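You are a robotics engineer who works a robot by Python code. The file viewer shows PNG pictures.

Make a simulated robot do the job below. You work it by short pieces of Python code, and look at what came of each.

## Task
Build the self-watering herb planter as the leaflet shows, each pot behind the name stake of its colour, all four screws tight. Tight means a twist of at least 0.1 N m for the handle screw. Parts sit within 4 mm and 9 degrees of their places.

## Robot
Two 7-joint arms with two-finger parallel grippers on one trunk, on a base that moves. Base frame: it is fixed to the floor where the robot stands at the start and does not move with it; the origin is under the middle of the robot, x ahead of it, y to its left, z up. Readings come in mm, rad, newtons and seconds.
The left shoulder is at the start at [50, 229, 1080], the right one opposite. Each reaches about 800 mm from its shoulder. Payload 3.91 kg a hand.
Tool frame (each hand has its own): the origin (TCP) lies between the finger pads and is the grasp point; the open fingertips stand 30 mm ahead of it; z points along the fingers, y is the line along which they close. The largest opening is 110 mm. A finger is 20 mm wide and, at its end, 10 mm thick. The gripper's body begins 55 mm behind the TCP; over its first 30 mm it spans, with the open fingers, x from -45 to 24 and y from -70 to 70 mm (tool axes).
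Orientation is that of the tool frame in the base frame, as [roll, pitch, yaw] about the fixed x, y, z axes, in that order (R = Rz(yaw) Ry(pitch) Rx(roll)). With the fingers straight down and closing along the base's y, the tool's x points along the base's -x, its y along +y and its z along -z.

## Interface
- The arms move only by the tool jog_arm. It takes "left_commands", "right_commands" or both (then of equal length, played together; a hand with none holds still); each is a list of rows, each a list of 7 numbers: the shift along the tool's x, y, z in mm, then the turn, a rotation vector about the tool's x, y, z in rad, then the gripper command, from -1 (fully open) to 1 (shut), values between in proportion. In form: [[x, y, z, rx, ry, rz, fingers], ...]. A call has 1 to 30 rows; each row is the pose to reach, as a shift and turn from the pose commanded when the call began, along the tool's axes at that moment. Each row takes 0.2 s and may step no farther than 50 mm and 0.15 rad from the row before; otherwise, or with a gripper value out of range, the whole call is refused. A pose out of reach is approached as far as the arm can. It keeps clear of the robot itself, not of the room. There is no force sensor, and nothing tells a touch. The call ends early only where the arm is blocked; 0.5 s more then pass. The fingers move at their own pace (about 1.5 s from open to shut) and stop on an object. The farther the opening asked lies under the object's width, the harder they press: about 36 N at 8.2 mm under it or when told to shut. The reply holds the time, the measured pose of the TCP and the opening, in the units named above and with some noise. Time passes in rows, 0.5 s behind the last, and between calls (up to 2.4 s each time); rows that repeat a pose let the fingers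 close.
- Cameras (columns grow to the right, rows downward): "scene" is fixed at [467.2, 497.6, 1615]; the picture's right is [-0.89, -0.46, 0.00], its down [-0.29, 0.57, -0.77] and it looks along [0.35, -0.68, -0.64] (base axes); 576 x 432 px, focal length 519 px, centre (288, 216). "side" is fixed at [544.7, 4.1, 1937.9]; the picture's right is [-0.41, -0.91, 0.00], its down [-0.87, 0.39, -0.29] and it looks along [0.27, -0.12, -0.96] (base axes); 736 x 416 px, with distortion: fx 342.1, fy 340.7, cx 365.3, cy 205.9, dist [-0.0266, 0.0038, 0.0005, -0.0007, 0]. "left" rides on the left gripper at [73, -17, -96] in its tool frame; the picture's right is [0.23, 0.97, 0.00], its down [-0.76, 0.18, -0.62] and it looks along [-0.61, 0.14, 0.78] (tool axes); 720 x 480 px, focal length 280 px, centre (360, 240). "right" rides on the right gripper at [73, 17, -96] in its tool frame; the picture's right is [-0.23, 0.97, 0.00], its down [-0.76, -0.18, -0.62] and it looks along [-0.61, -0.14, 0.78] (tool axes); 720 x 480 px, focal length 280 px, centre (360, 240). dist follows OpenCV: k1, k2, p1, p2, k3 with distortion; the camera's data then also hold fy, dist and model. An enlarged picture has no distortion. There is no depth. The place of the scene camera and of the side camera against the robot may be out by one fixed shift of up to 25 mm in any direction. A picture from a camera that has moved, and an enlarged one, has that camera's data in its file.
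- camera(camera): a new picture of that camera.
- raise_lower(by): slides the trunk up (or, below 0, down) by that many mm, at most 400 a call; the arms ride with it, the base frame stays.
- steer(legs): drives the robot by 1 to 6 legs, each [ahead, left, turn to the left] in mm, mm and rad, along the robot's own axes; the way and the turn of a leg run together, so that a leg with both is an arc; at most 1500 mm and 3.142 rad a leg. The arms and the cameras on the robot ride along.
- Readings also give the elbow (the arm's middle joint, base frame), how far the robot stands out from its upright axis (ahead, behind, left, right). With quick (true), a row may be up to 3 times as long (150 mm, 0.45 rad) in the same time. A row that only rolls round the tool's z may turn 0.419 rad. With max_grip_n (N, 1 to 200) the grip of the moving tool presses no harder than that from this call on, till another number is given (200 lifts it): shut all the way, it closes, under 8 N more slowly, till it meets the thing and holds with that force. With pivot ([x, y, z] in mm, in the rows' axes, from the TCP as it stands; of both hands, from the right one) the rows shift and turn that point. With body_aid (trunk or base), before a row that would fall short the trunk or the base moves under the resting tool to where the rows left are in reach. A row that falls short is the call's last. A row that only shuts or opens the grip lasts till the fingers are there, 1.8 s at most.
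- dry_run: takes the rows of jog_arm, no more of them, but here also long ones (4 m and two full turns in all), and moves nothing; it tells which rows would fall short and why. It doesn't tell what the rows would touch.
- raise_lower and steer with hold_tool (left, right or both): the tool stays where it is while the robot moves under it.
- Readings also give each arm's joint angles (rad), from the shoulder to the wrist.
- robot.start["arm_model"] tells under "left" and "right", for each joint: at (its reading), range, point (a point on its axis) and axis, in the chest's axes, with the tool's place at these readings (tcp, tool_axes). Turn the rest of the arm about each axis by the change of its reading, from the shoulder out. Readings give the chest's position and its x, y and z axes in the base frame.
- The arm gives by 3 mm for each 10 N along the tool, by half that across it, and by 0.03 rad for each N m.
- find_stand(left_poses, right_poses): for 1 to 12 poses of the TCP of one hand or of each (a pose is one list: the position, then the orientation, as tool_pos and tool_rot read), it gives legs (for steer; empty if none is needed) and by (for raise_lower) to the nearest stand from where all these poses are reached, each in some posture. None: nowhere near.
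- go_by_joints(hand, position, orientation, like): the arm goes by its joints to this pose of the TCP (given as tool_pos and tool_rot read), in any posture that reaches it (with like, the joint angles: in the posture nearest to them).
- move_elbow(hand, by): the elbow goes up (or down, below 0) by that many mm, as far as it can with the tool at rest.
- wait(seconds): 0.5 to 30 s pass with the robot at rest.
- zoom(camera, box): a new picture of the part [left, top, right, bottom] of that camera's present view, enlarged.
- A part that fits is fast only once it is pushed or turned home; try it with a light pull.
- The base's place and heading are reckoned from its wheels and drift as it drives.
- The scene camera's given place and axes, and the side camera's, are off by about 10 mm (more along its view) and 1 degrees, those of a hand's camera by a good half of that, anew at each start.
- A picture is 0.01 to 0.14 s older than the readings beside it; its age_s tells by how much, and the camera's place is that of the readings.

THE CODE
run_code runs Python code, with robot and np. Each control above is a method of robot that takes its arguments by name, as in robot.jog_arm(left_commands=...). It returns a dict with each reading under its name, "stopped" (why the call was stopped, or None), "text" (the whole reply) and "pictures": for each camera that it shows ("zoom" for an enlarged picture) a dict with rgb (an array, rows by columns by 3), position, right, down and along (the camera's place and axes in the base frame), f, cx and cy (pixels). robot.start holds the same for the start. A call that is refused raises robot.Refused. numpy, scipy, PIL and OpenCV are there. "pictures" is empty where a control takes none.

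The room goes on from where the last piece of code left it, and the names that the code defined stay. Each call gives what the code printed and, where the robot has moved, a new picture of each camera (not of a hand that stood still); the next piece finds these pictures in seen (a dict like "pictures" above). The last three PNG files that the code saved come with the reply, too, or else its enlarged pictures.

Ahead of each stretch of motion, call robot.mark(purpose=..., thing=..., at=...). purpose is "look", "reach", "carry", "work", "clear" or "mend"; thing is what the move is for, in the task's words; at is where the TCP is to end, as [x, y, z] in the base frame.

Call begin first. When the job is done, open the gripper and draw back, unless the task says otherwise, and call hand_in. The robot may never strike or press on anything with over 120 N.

Request:
begin()

```text
The code runs in /workdir/runs/start0.
clock: 0.0
left_tool_pos: [472.9, 82.8, 1041.4]
left_tool_rot: [3.141, 0.0, -3.141]
left_opening: 109.9
left_joint angles: [1.627, 0.367, -1.159, 1.503, 1.597, -2.005, 1.154]
left_elbow: [346.1, 324.7, 1105.0]
right_tool_pos: [349.3, -228.7, 996.7]
right_tool_rot: [-3.141, -0.001, -3.141]
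right_opening: 110.2
right_joint angles: [1.384, 0.969, -0.951, 2.183, -1.382, 2.011, -1.918]
right_elbow: [241.2, -473.9, 1054.4]
trunk travel left (down, up): [-300.0, 203.0]
robot x, y, heading: [1.8, 0.2, 0.002]
stands out: [519.0, 295.0, 393.0, 544.0]
chest position: [-0.2, -1.0, 1080.3]
chest axes: [[1.0, 0.0, 0.0], [0.0, 1.0, 0.0], [0.0, 0.0, 1.0]]
at 0 s; pictures: scene, right, left, side
```

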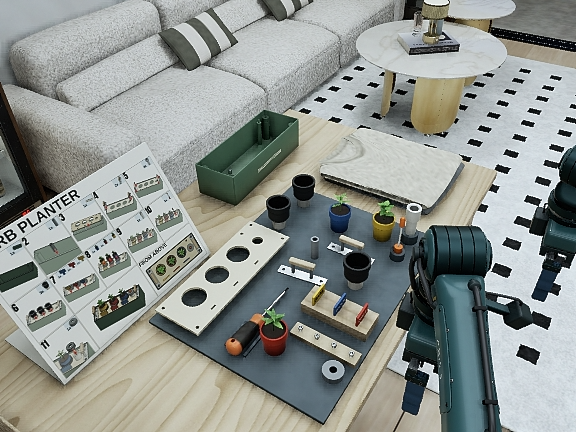

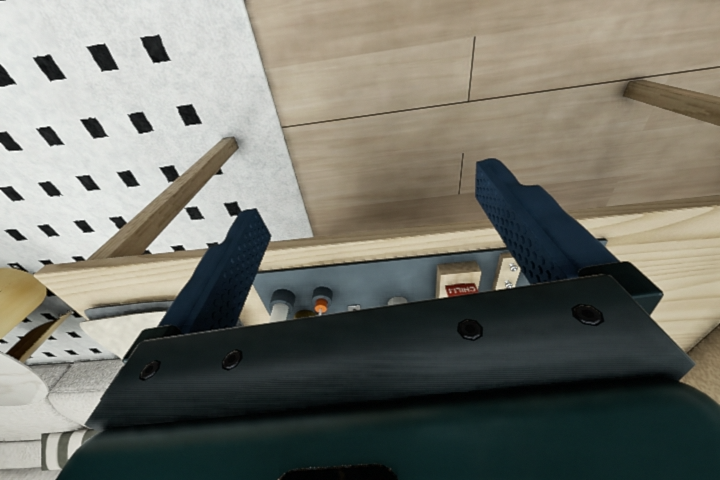

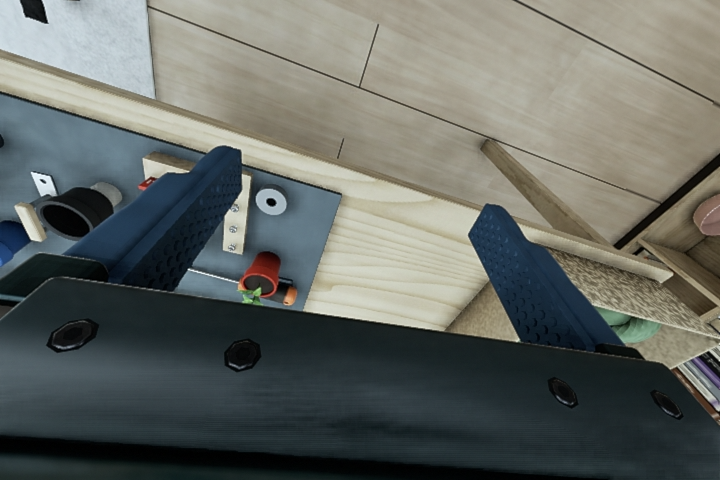

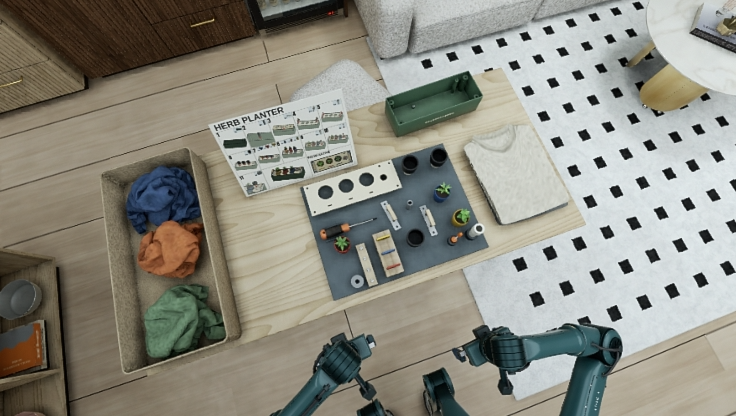

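```python
from PIL import Image
import cv2, json
print(robot.start.keys())
print(robot.start['arm_model'])
def save(p,name):
    Image.fromarray(p['rgb'].astype(np.uint8)).save(name)
r=robot.zoom(camera='side',box=[200,80,370,205]); p=r['pictures']['zoom']; print({k:v for k,v in p.items() if k!='rgb'}, p['rgb'].shape); save(p,'a.png')
r=robot.zoom(camera='scene',box=[0,135,215,390]); p=r['pictures']['zoom']; save(p,'b.png')
print(r['text'])
```

```text
dict_keys(['stopped', 'text', 'clock', 'left_tool_pos', 'left_tool_rot', 'left_opening', 'left_joint angles', 'left_elbow', 'right_tool_pos', 'right_tool_rot', 'right_opening', 'right_joint angles', 'right_elbow', 'trunk travel left (down, up)', 'robot x, y, heading', 'stands out', 'chest position', 'chest axes', 'pictures', 'arm_model'])
{'left': {'at': [1.627, 0.36565, -1.15803, 1.50255, 1.59733, -2.00608, 1.15401], 'range': [[-1.15192, 2.96706], [-0.40143, 2.56563], [-2.56563, 2.56563], [0.03491, 2.51327], [-2.86234, 2.86234], [-2.00713, 2.00713], [-3.00197, 3.00197]], 'point': [[50.0, 164.6, 0.0], [50.0, 229.0, 0.0], [136.7, 262.3, 4.9], [345.1, 322.7, 24.7], [398.6, 251.4, 65.6], [473.5, 82.3, 151.6], [473.5, 82.3, 96.6]], 'axis': [[0.0, -1.0, 0.0], [-0.0562, 0.0, 0.9984], [-0.9324, -0.3576, -0.0525], [0.1947, -0.3746, -0.9065], [-0.3673, 0.8291, -0.4215], [-0.9143, -0.405, 0.0002], [0.0002, -0.0001, 1.0]], 'slides': [False, False, False, False, False, False, False], 'tcp': [473.5, 82.3, -38.4], 'tool_axes': [[-1.0, -0.0001, 0.0002], [-0.0001, 1.0, 0.0001], [-0.0002, 0.0001, -1.0]]}, 'right': {'at': [1.38335, 0.96813, -0.9512, 2.18288, -1.38248, 2.00992, -1.91812], 'range': [[-1.15192, 2.96706], [-0.40143, 2.56563], [-2.56563, 2.56563], [0.03491, 2.51327], [-2.86234, 2.86234], [-2.00713, 2.00713], [-3.00197, 3.00197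]], 'point': [[50.0, -164.6, 0.0], [50.0, -229.0, 0.0], [101.8, -305.6, -9.8], [238.0, -475.2, -23.8], [285.5, -401.7, 20.4], [348.3, -228.1, 107.2], [348.3, -228.0, 52.2]], 'axis': [[0.0, -1.0, 0.0], [-0.1864, 0.0, -0.9825], [0.5569, -0.8239, -0.1057], [-0.3183, -0.3292, 0.889], [0.308, 0.851, 0.4254], [-0.9403, 0.3403, 0.0], [0.0001, 0.0002, -1.0]], 'slides': [False, False, False, False, False, False, False], 'tcp': [348.3, -228.0, -82.8], 'tool_axes': [[-1.0, -0.0002, -0.0001], [-0.0002, 1.0, 0.0002], [0.0001, 0.0002, -1.0]]}}
{'position': array([ 544.7,    4.1, 1937.9]), 'right': array([-0.4129, -0.9108,  0.    ]), 'down': array([-0.8703,  0.3945, -0.2948]), 'along': array([ 0.2685, -0.1217, -0.9556]), 'f': 1123.0, 'cx': 633.8, 'cy': 418.9, 'age_s': 0.072} (416, 736, 3)
1.69 times; it has an f, cx and cy of its own
at 0 s; pictures: a.png, b.png
```

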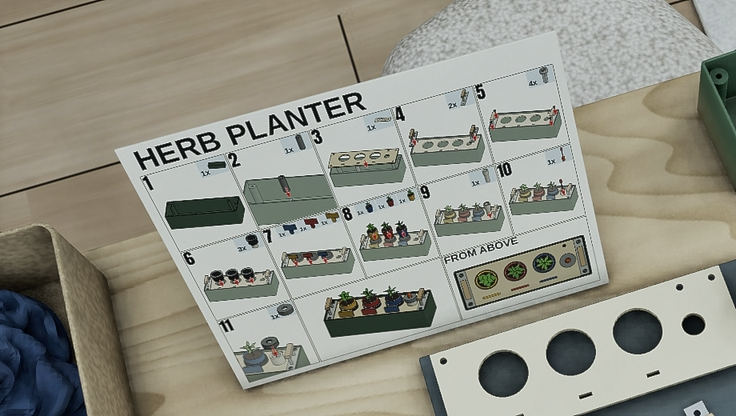

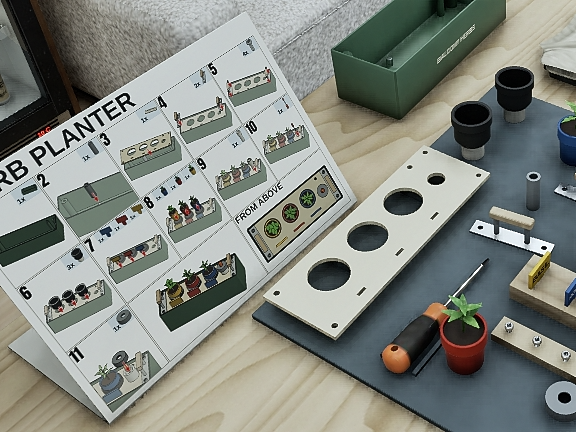

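```python
def Z(cam,box,name=None):
    r=robot.zoom(camera=cam,box=[int(b) for b in box]); p=r['pictures']['zoom']
    if name: save(p,name)
    return p
def big(p,name,s=2):
    im=Image.fromarray(p['rgb'].astype(np.uint8)); im=im.resize((int(im.width*s),int(im.height*s)),Image.LANCZOS); im.save(name)
p=Z('side',[215,115,295,160]); big(p,'a.png',1.8); print(p['f'])
p=Z('side',[275,95,355,140]); big(p,'b.png',1.8)
p=Z('side',[285,135,365,180]); big(p,'c.png',1.8)
```

```text
3106.9
at 0 s; pictures: a.png, b.png, c.png
```

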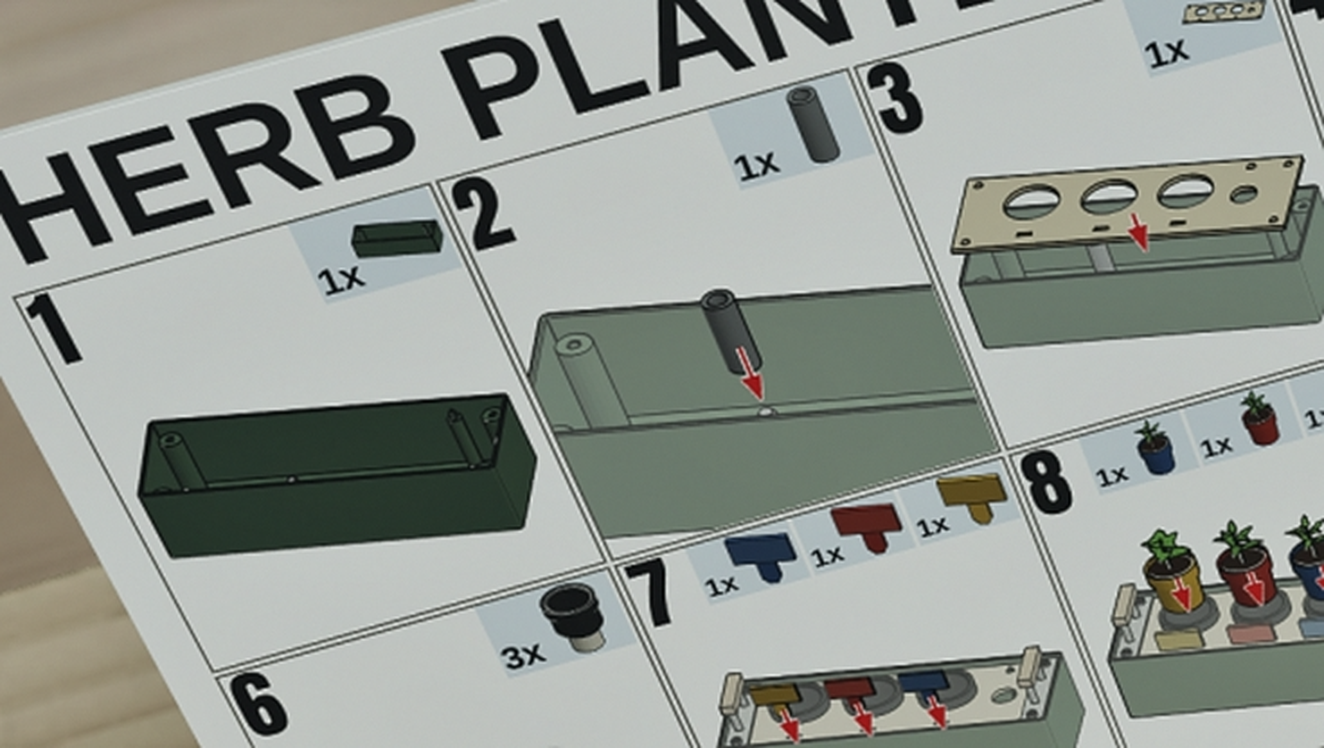

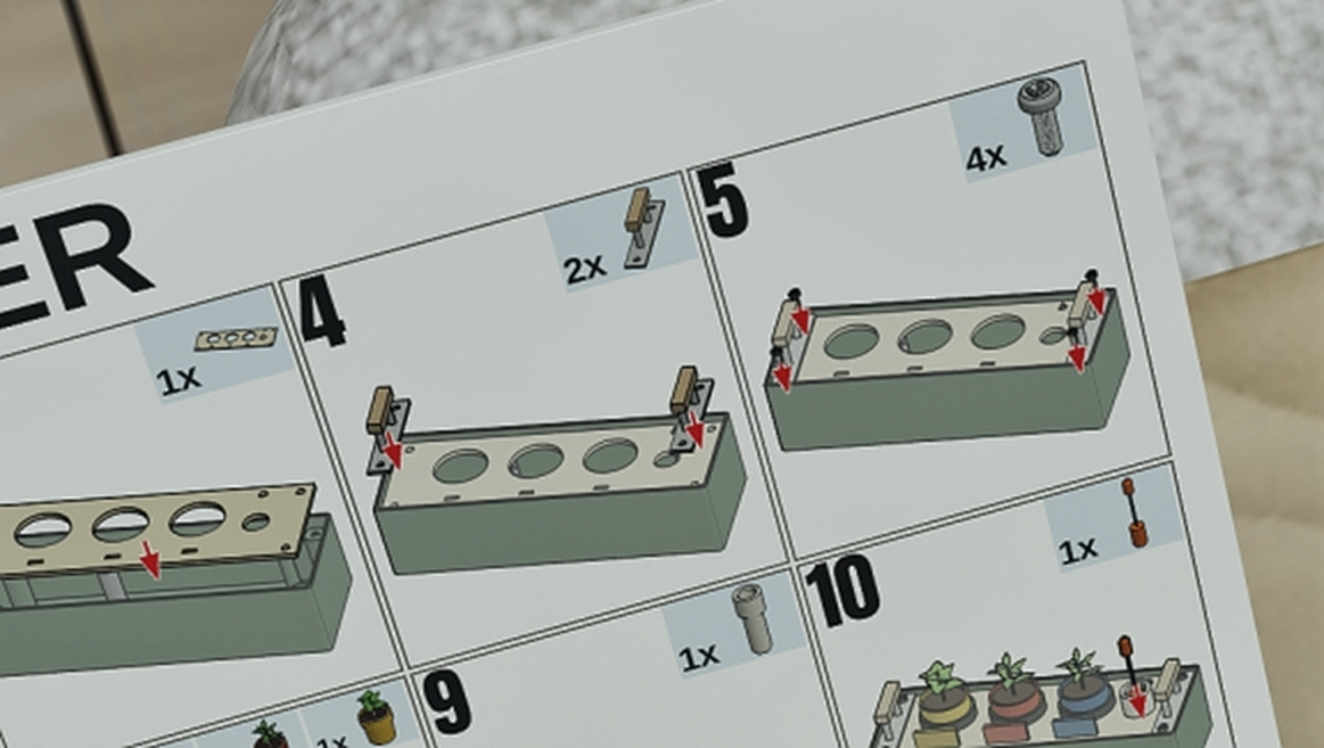

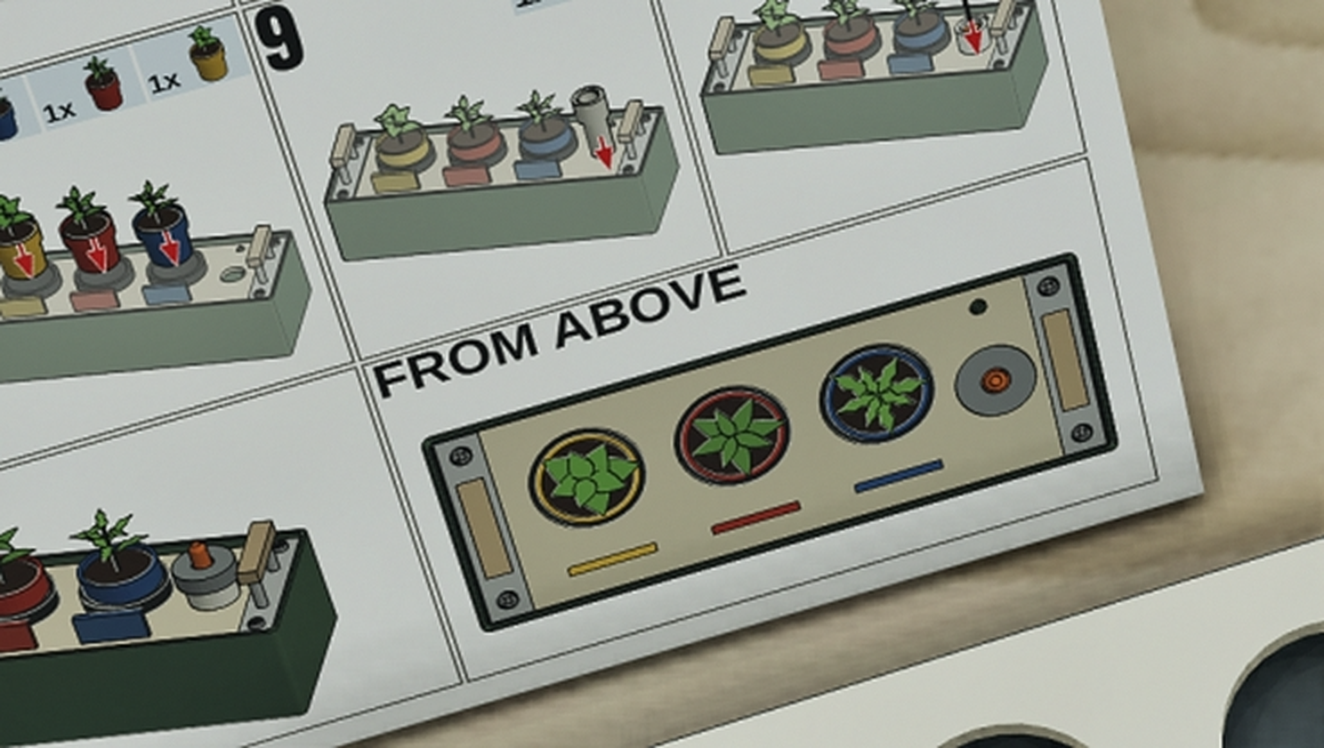

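```python
p=Z('side',[230,138,300,178]); big(p,'a.png',1.8); print(p['f'])
p=Z('side',[235,160,315,205]); big(p,'b.png',1.8)
p=Z('scene',[40,300,140,375]); big(p,'c.png',2)
```

```text
3513.8
at 0 s; pictures: a.png, b.png, c.png
```

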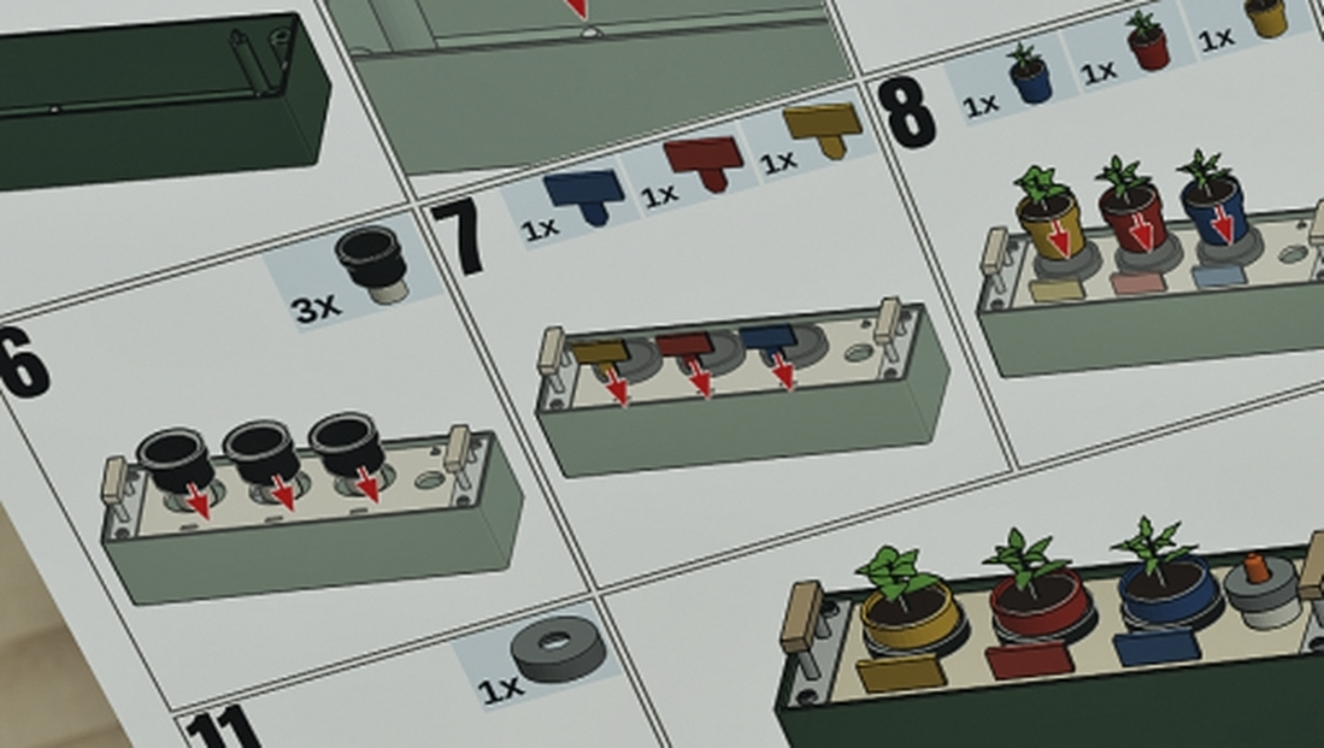

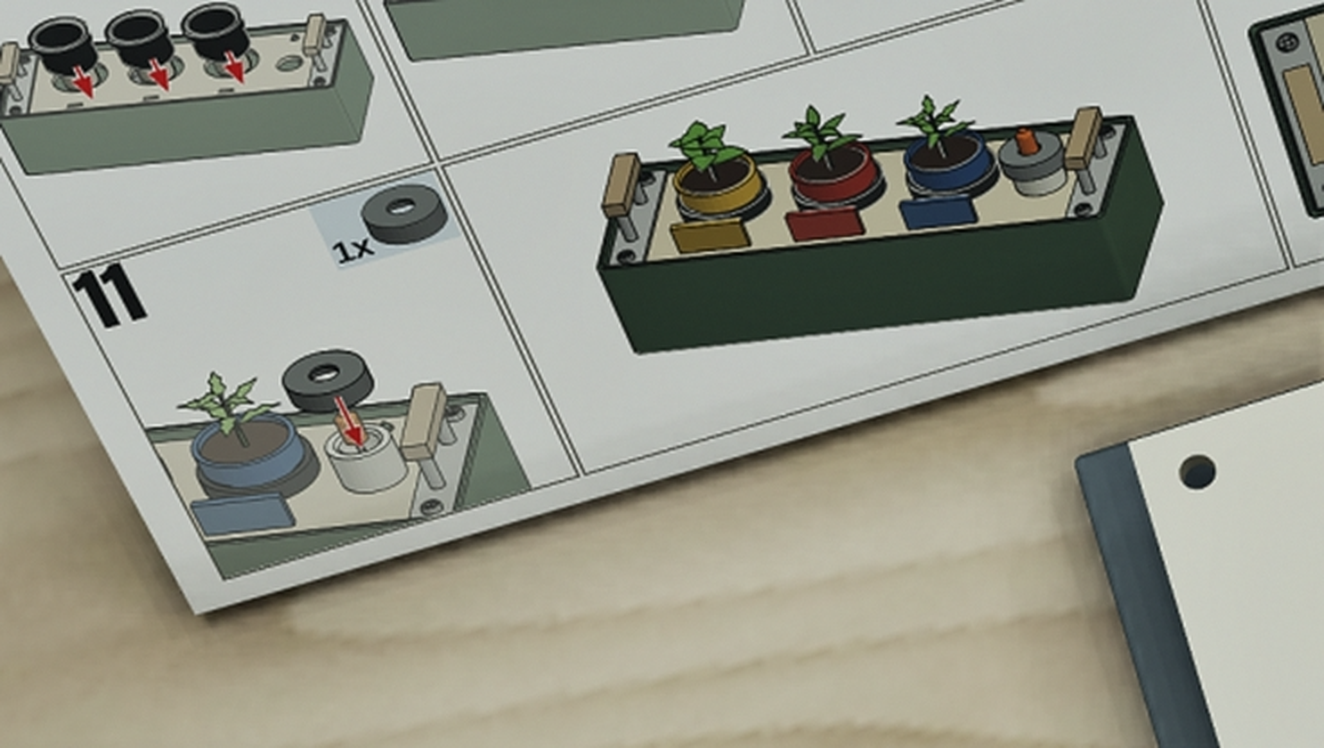

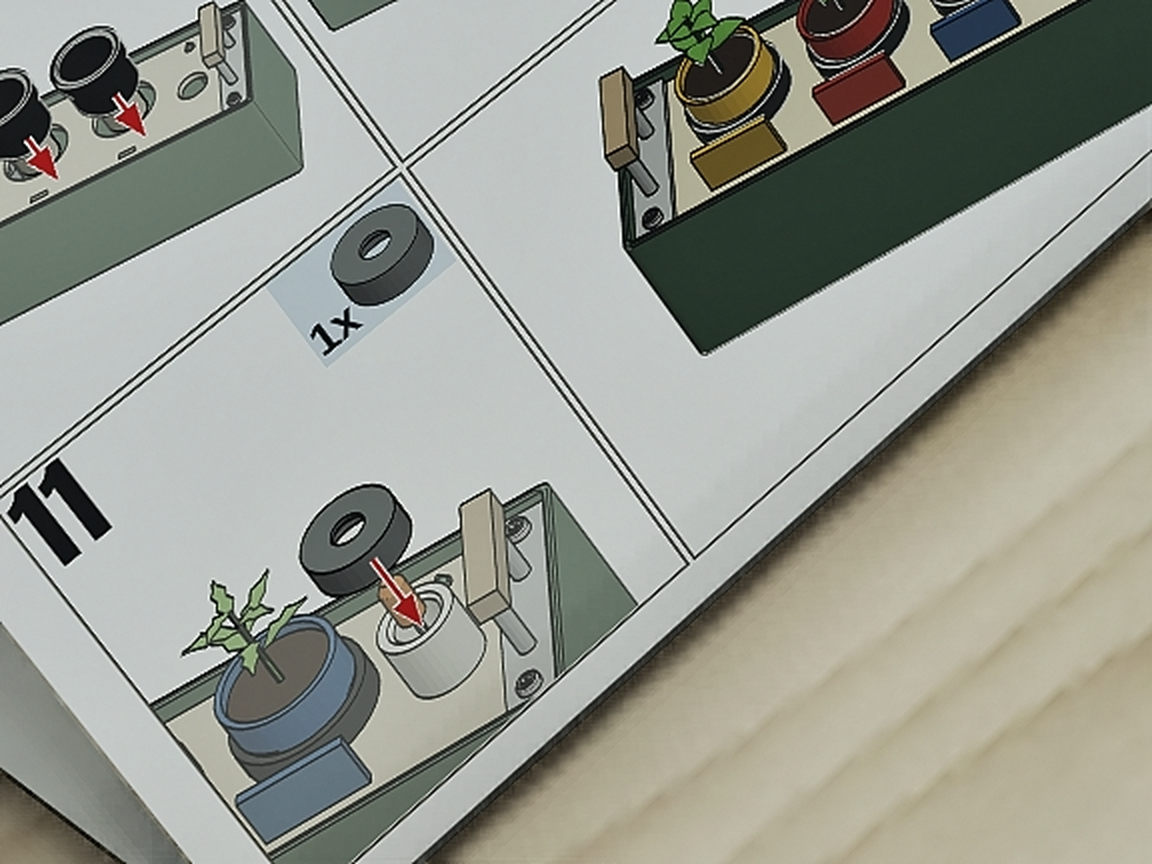

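```python
p=Z('side',[375,68,495,140]); big(p,'a.png',1.8); print(p['f'])
p=Z('side',[295,135,505,305]); big(p,'b.png',2.2)
p=Z('scene',[185,100,315,210]); big(p,'c.png',2.2)
```

```text
1936.0
at 0 s; pictures: a.png, b.png, c.png
```

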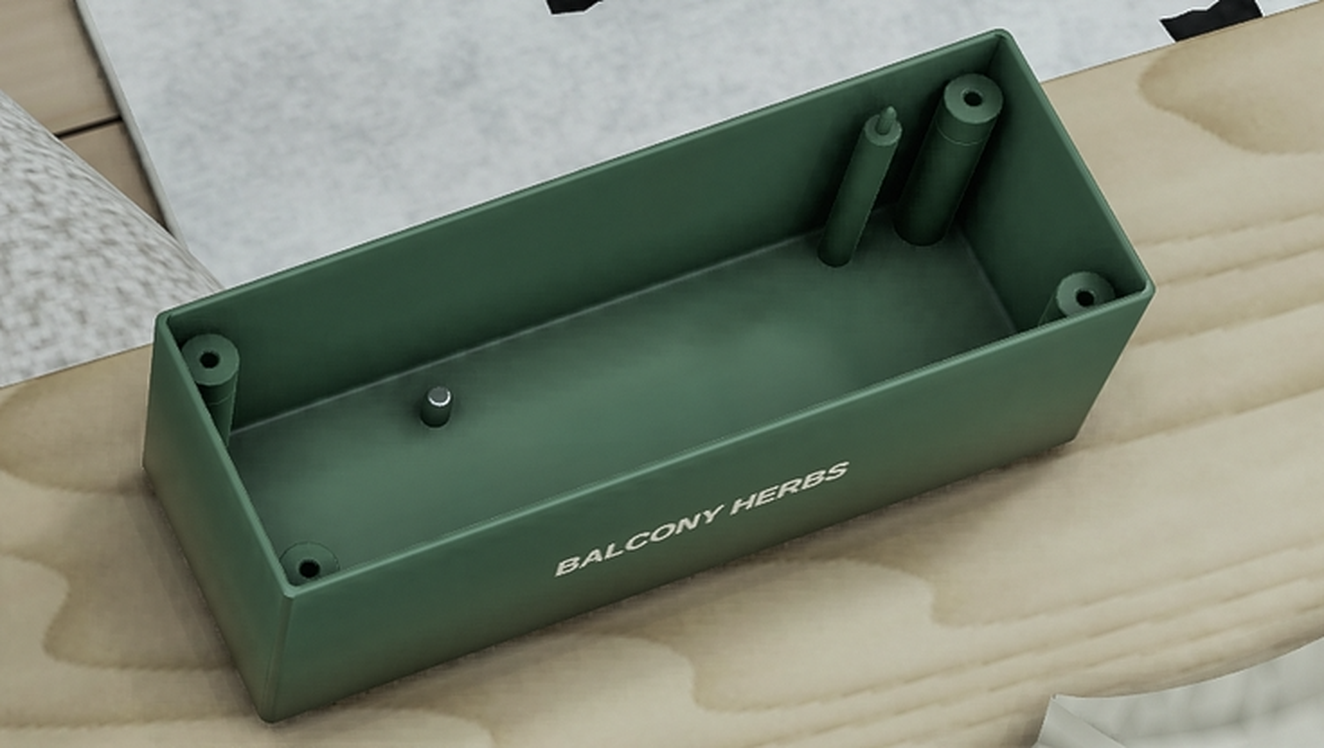

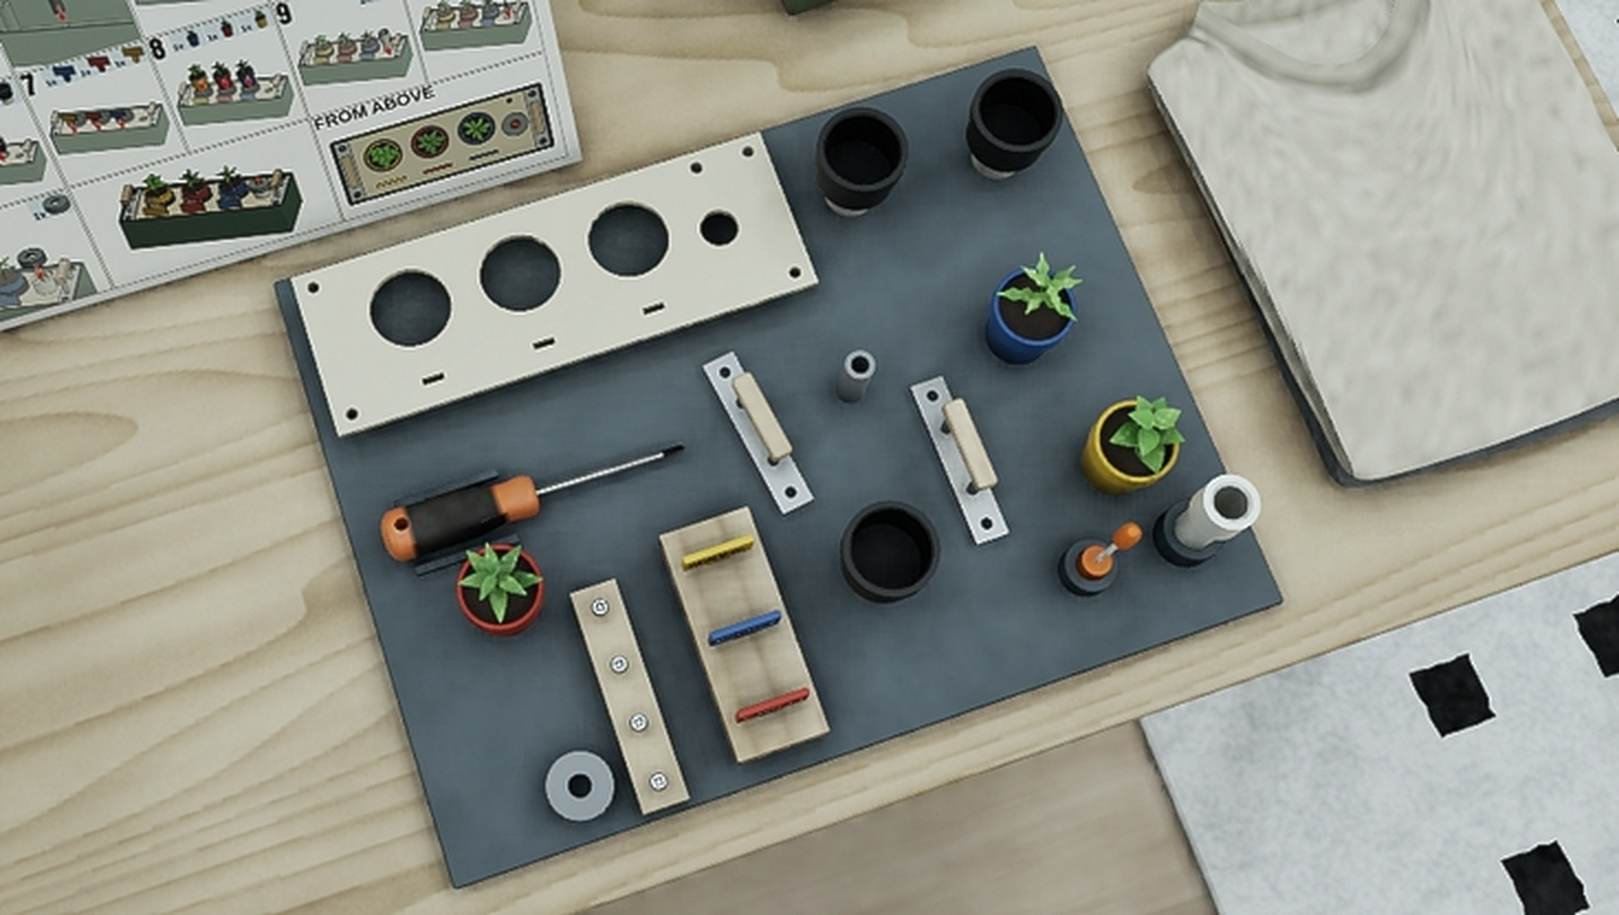

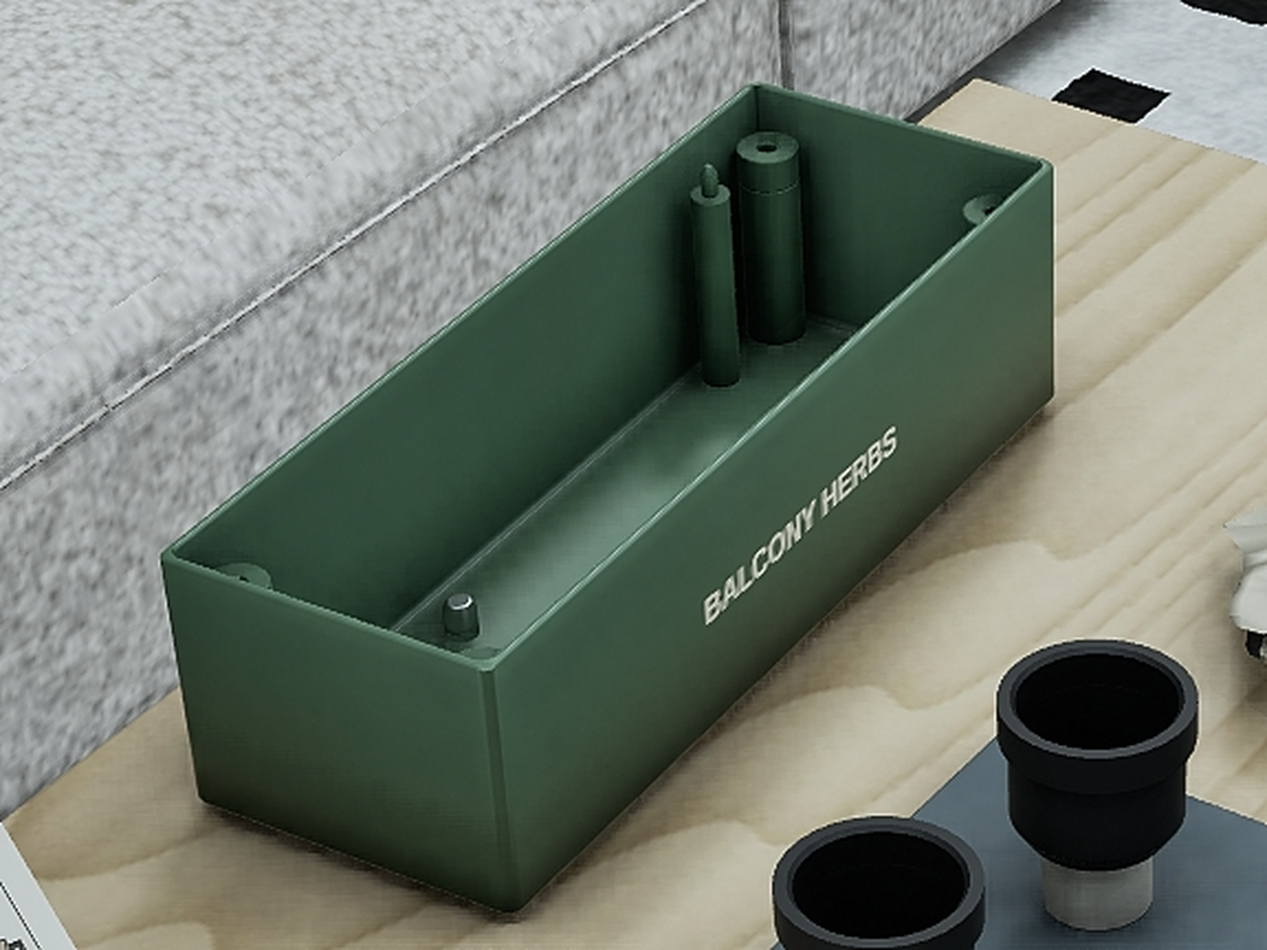

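```python
p=Z('scene',[215,275,335,365]); big(p,'a.png',2.2)
p=Z('scene',[280,265,400,395]); big(p,'b.png',2.2)
p=Z('scene',[320,185,440,275]); big(p,'c.png',2.2)
```

```text
at 0 s; pictures: a.png, b.png, c.png
```

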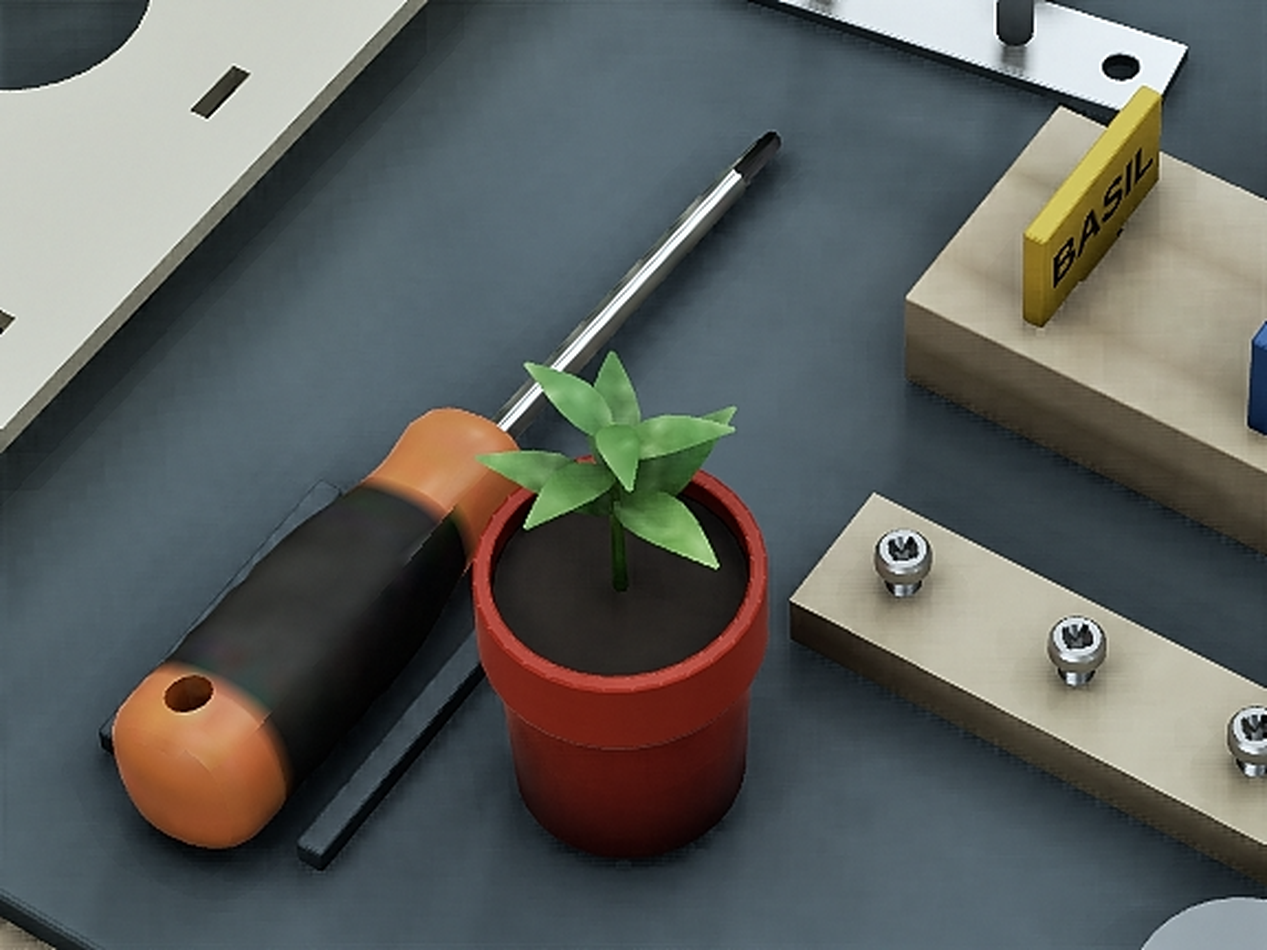

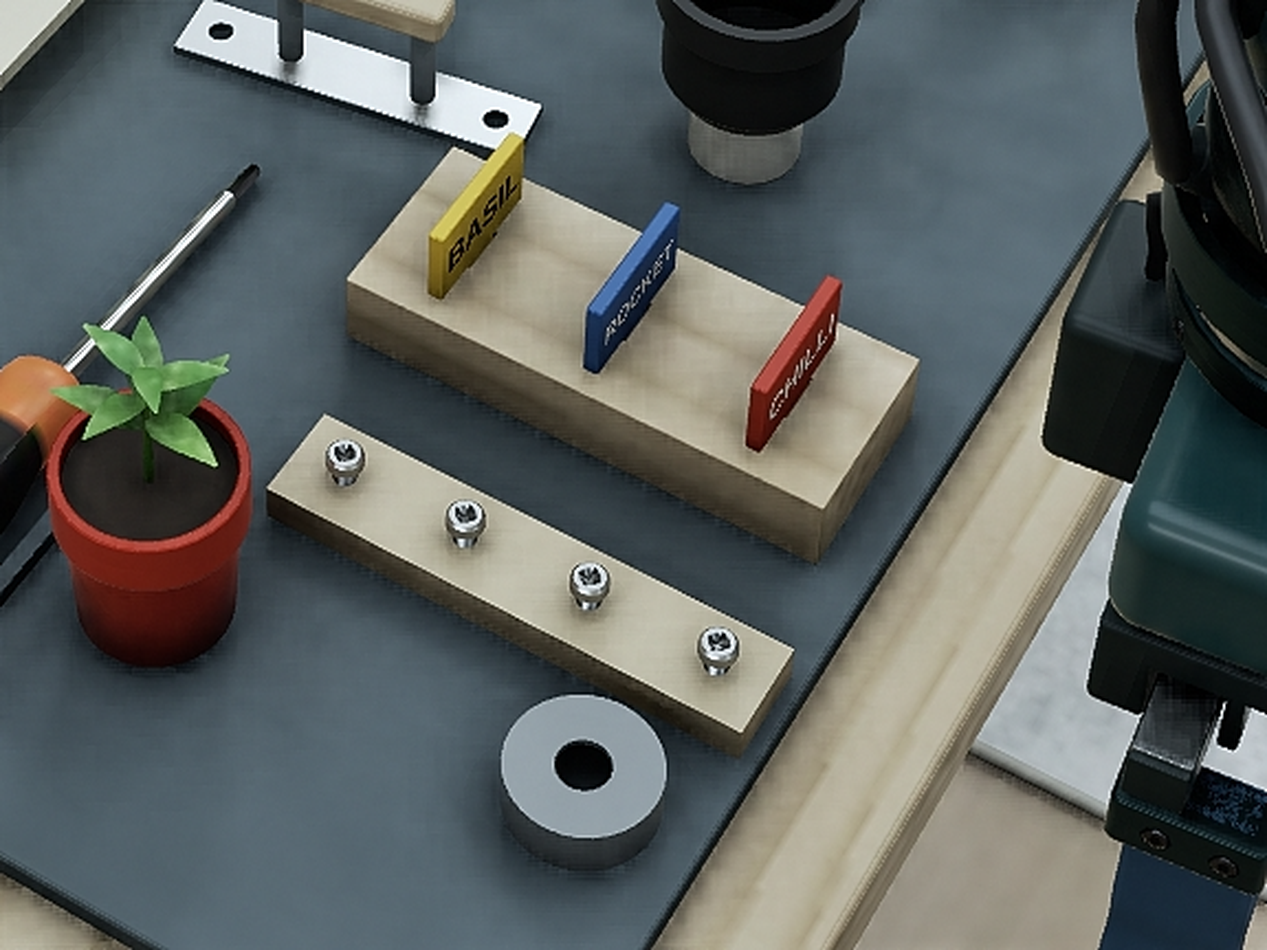

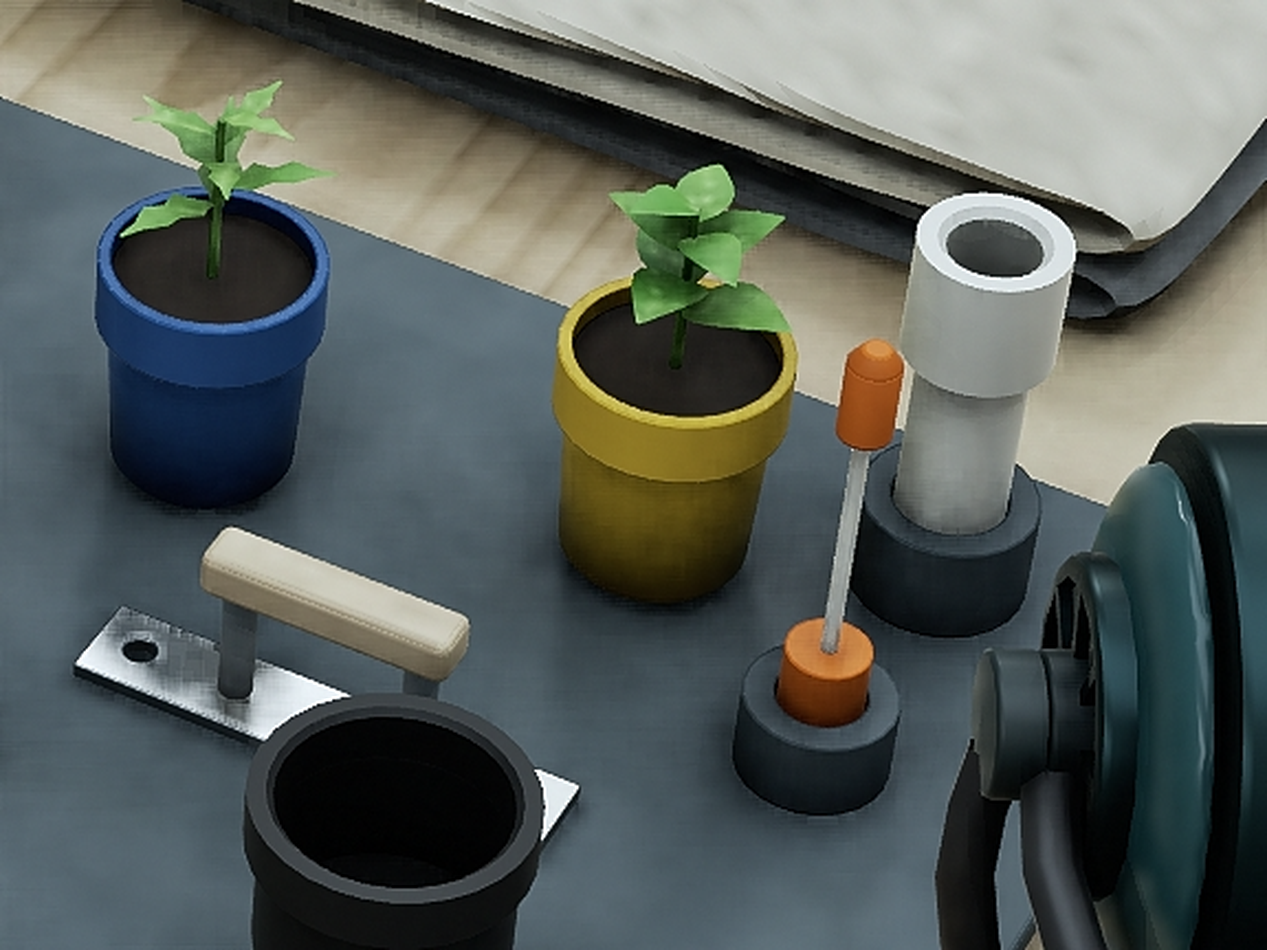

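```python
from scipy.spatial.transform import Rotation as Rot
from scipy.optimize import least_squares
from PIL import ImageDraw
np.set_printoptions(precision=2,suppress=True,linewidth=170)
V={}
def view(id,cam,box,s=1.8,name=None):
    r=robot.zoom(camera=cam,box=[int(b) for b in box]); p=dict(r['pictures']['zoom']); p['cam']=cam; p['s']=s
    V[id]=p
    if name: big(p,name,s)
    return p
def ray0(p,u,v):
    s=p.get('s',1)
    x=((u+0.5)/s-0.5-p['cx'])/p['f']; y=((v+0.5)/s-0.5-p['cy'])/p['f']
    d=x*np.array(p['right'])+y*np.array(p['down'])+np.array(p['along'])
    return np.array(p['position'],float),d/np.linalg.norm(d)
def tri(rays):
    A=np.zeros((3,3));b=np.zeros(3)
    for o,d in rays:
        M=np.eye(3)-np.outer(d,d);A+=M;b+=M@o
    X=np.linalg.solve(A,b)
    return X,[np.linalg.norm(np.cross(X-o,d)) for o,d in rays]
p=view('s1','side',[295,135,505,305],2.2,'a.png')
p=view('c1','scene',[140,165,430,425],2.2,'b.png')
print({k:v for k,v in robot.start['pictures']['side'].items() if k!='rgb'})
print({k:v for k,v in robot.start['pictures']['scene'].items() if k!='rgb'})
print({k:v for k,v in robot.start['pictures']['left'].items() if k!='rgb'})
```

```text
{'position': array([ 544.7,    4.1, 1937.9]), 'right': array([-0.41, -0.91,  0.  ]), 'down': array([-0.87,  0.39, -0.29]), 'along': array([ 0.27, -0.12, -0.96]), 'f': 342.1, 'cx': 365.3, 'cy': 205.9, 'fy': 340.7, 'dist': array([-0.03,  0.  ,  0.  , -0.  ,  0.  ]), 'model': 'radial', 'age_s': 0.072}
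{'position': array([ 467.2,  497.6, 1615. ]), 'right': array([-0.89, -0.46,  0.  ]), 'down': array([-0.29,  0.57, -0.77]), 'along': array([ 0.35, -0.68, -0.64]), 'f': 518.6, 'cx': 288.0, 'cy': 216.0, 'age_s': 0.045}
{'position': array([ 401.5,   64.4, 1137.4]), 'right': array([-0.23,  0.97,  0.  ]), 'down': array([0.76, 0.18, 0.62]), 'along': array([ 0.61,  0.14, -0.78]), 'f': 280.5, 'cx': 360.0, 'cy': 240.0, 'age_s': 0.042}
at 0 s; pictures: a.png, b.png
```

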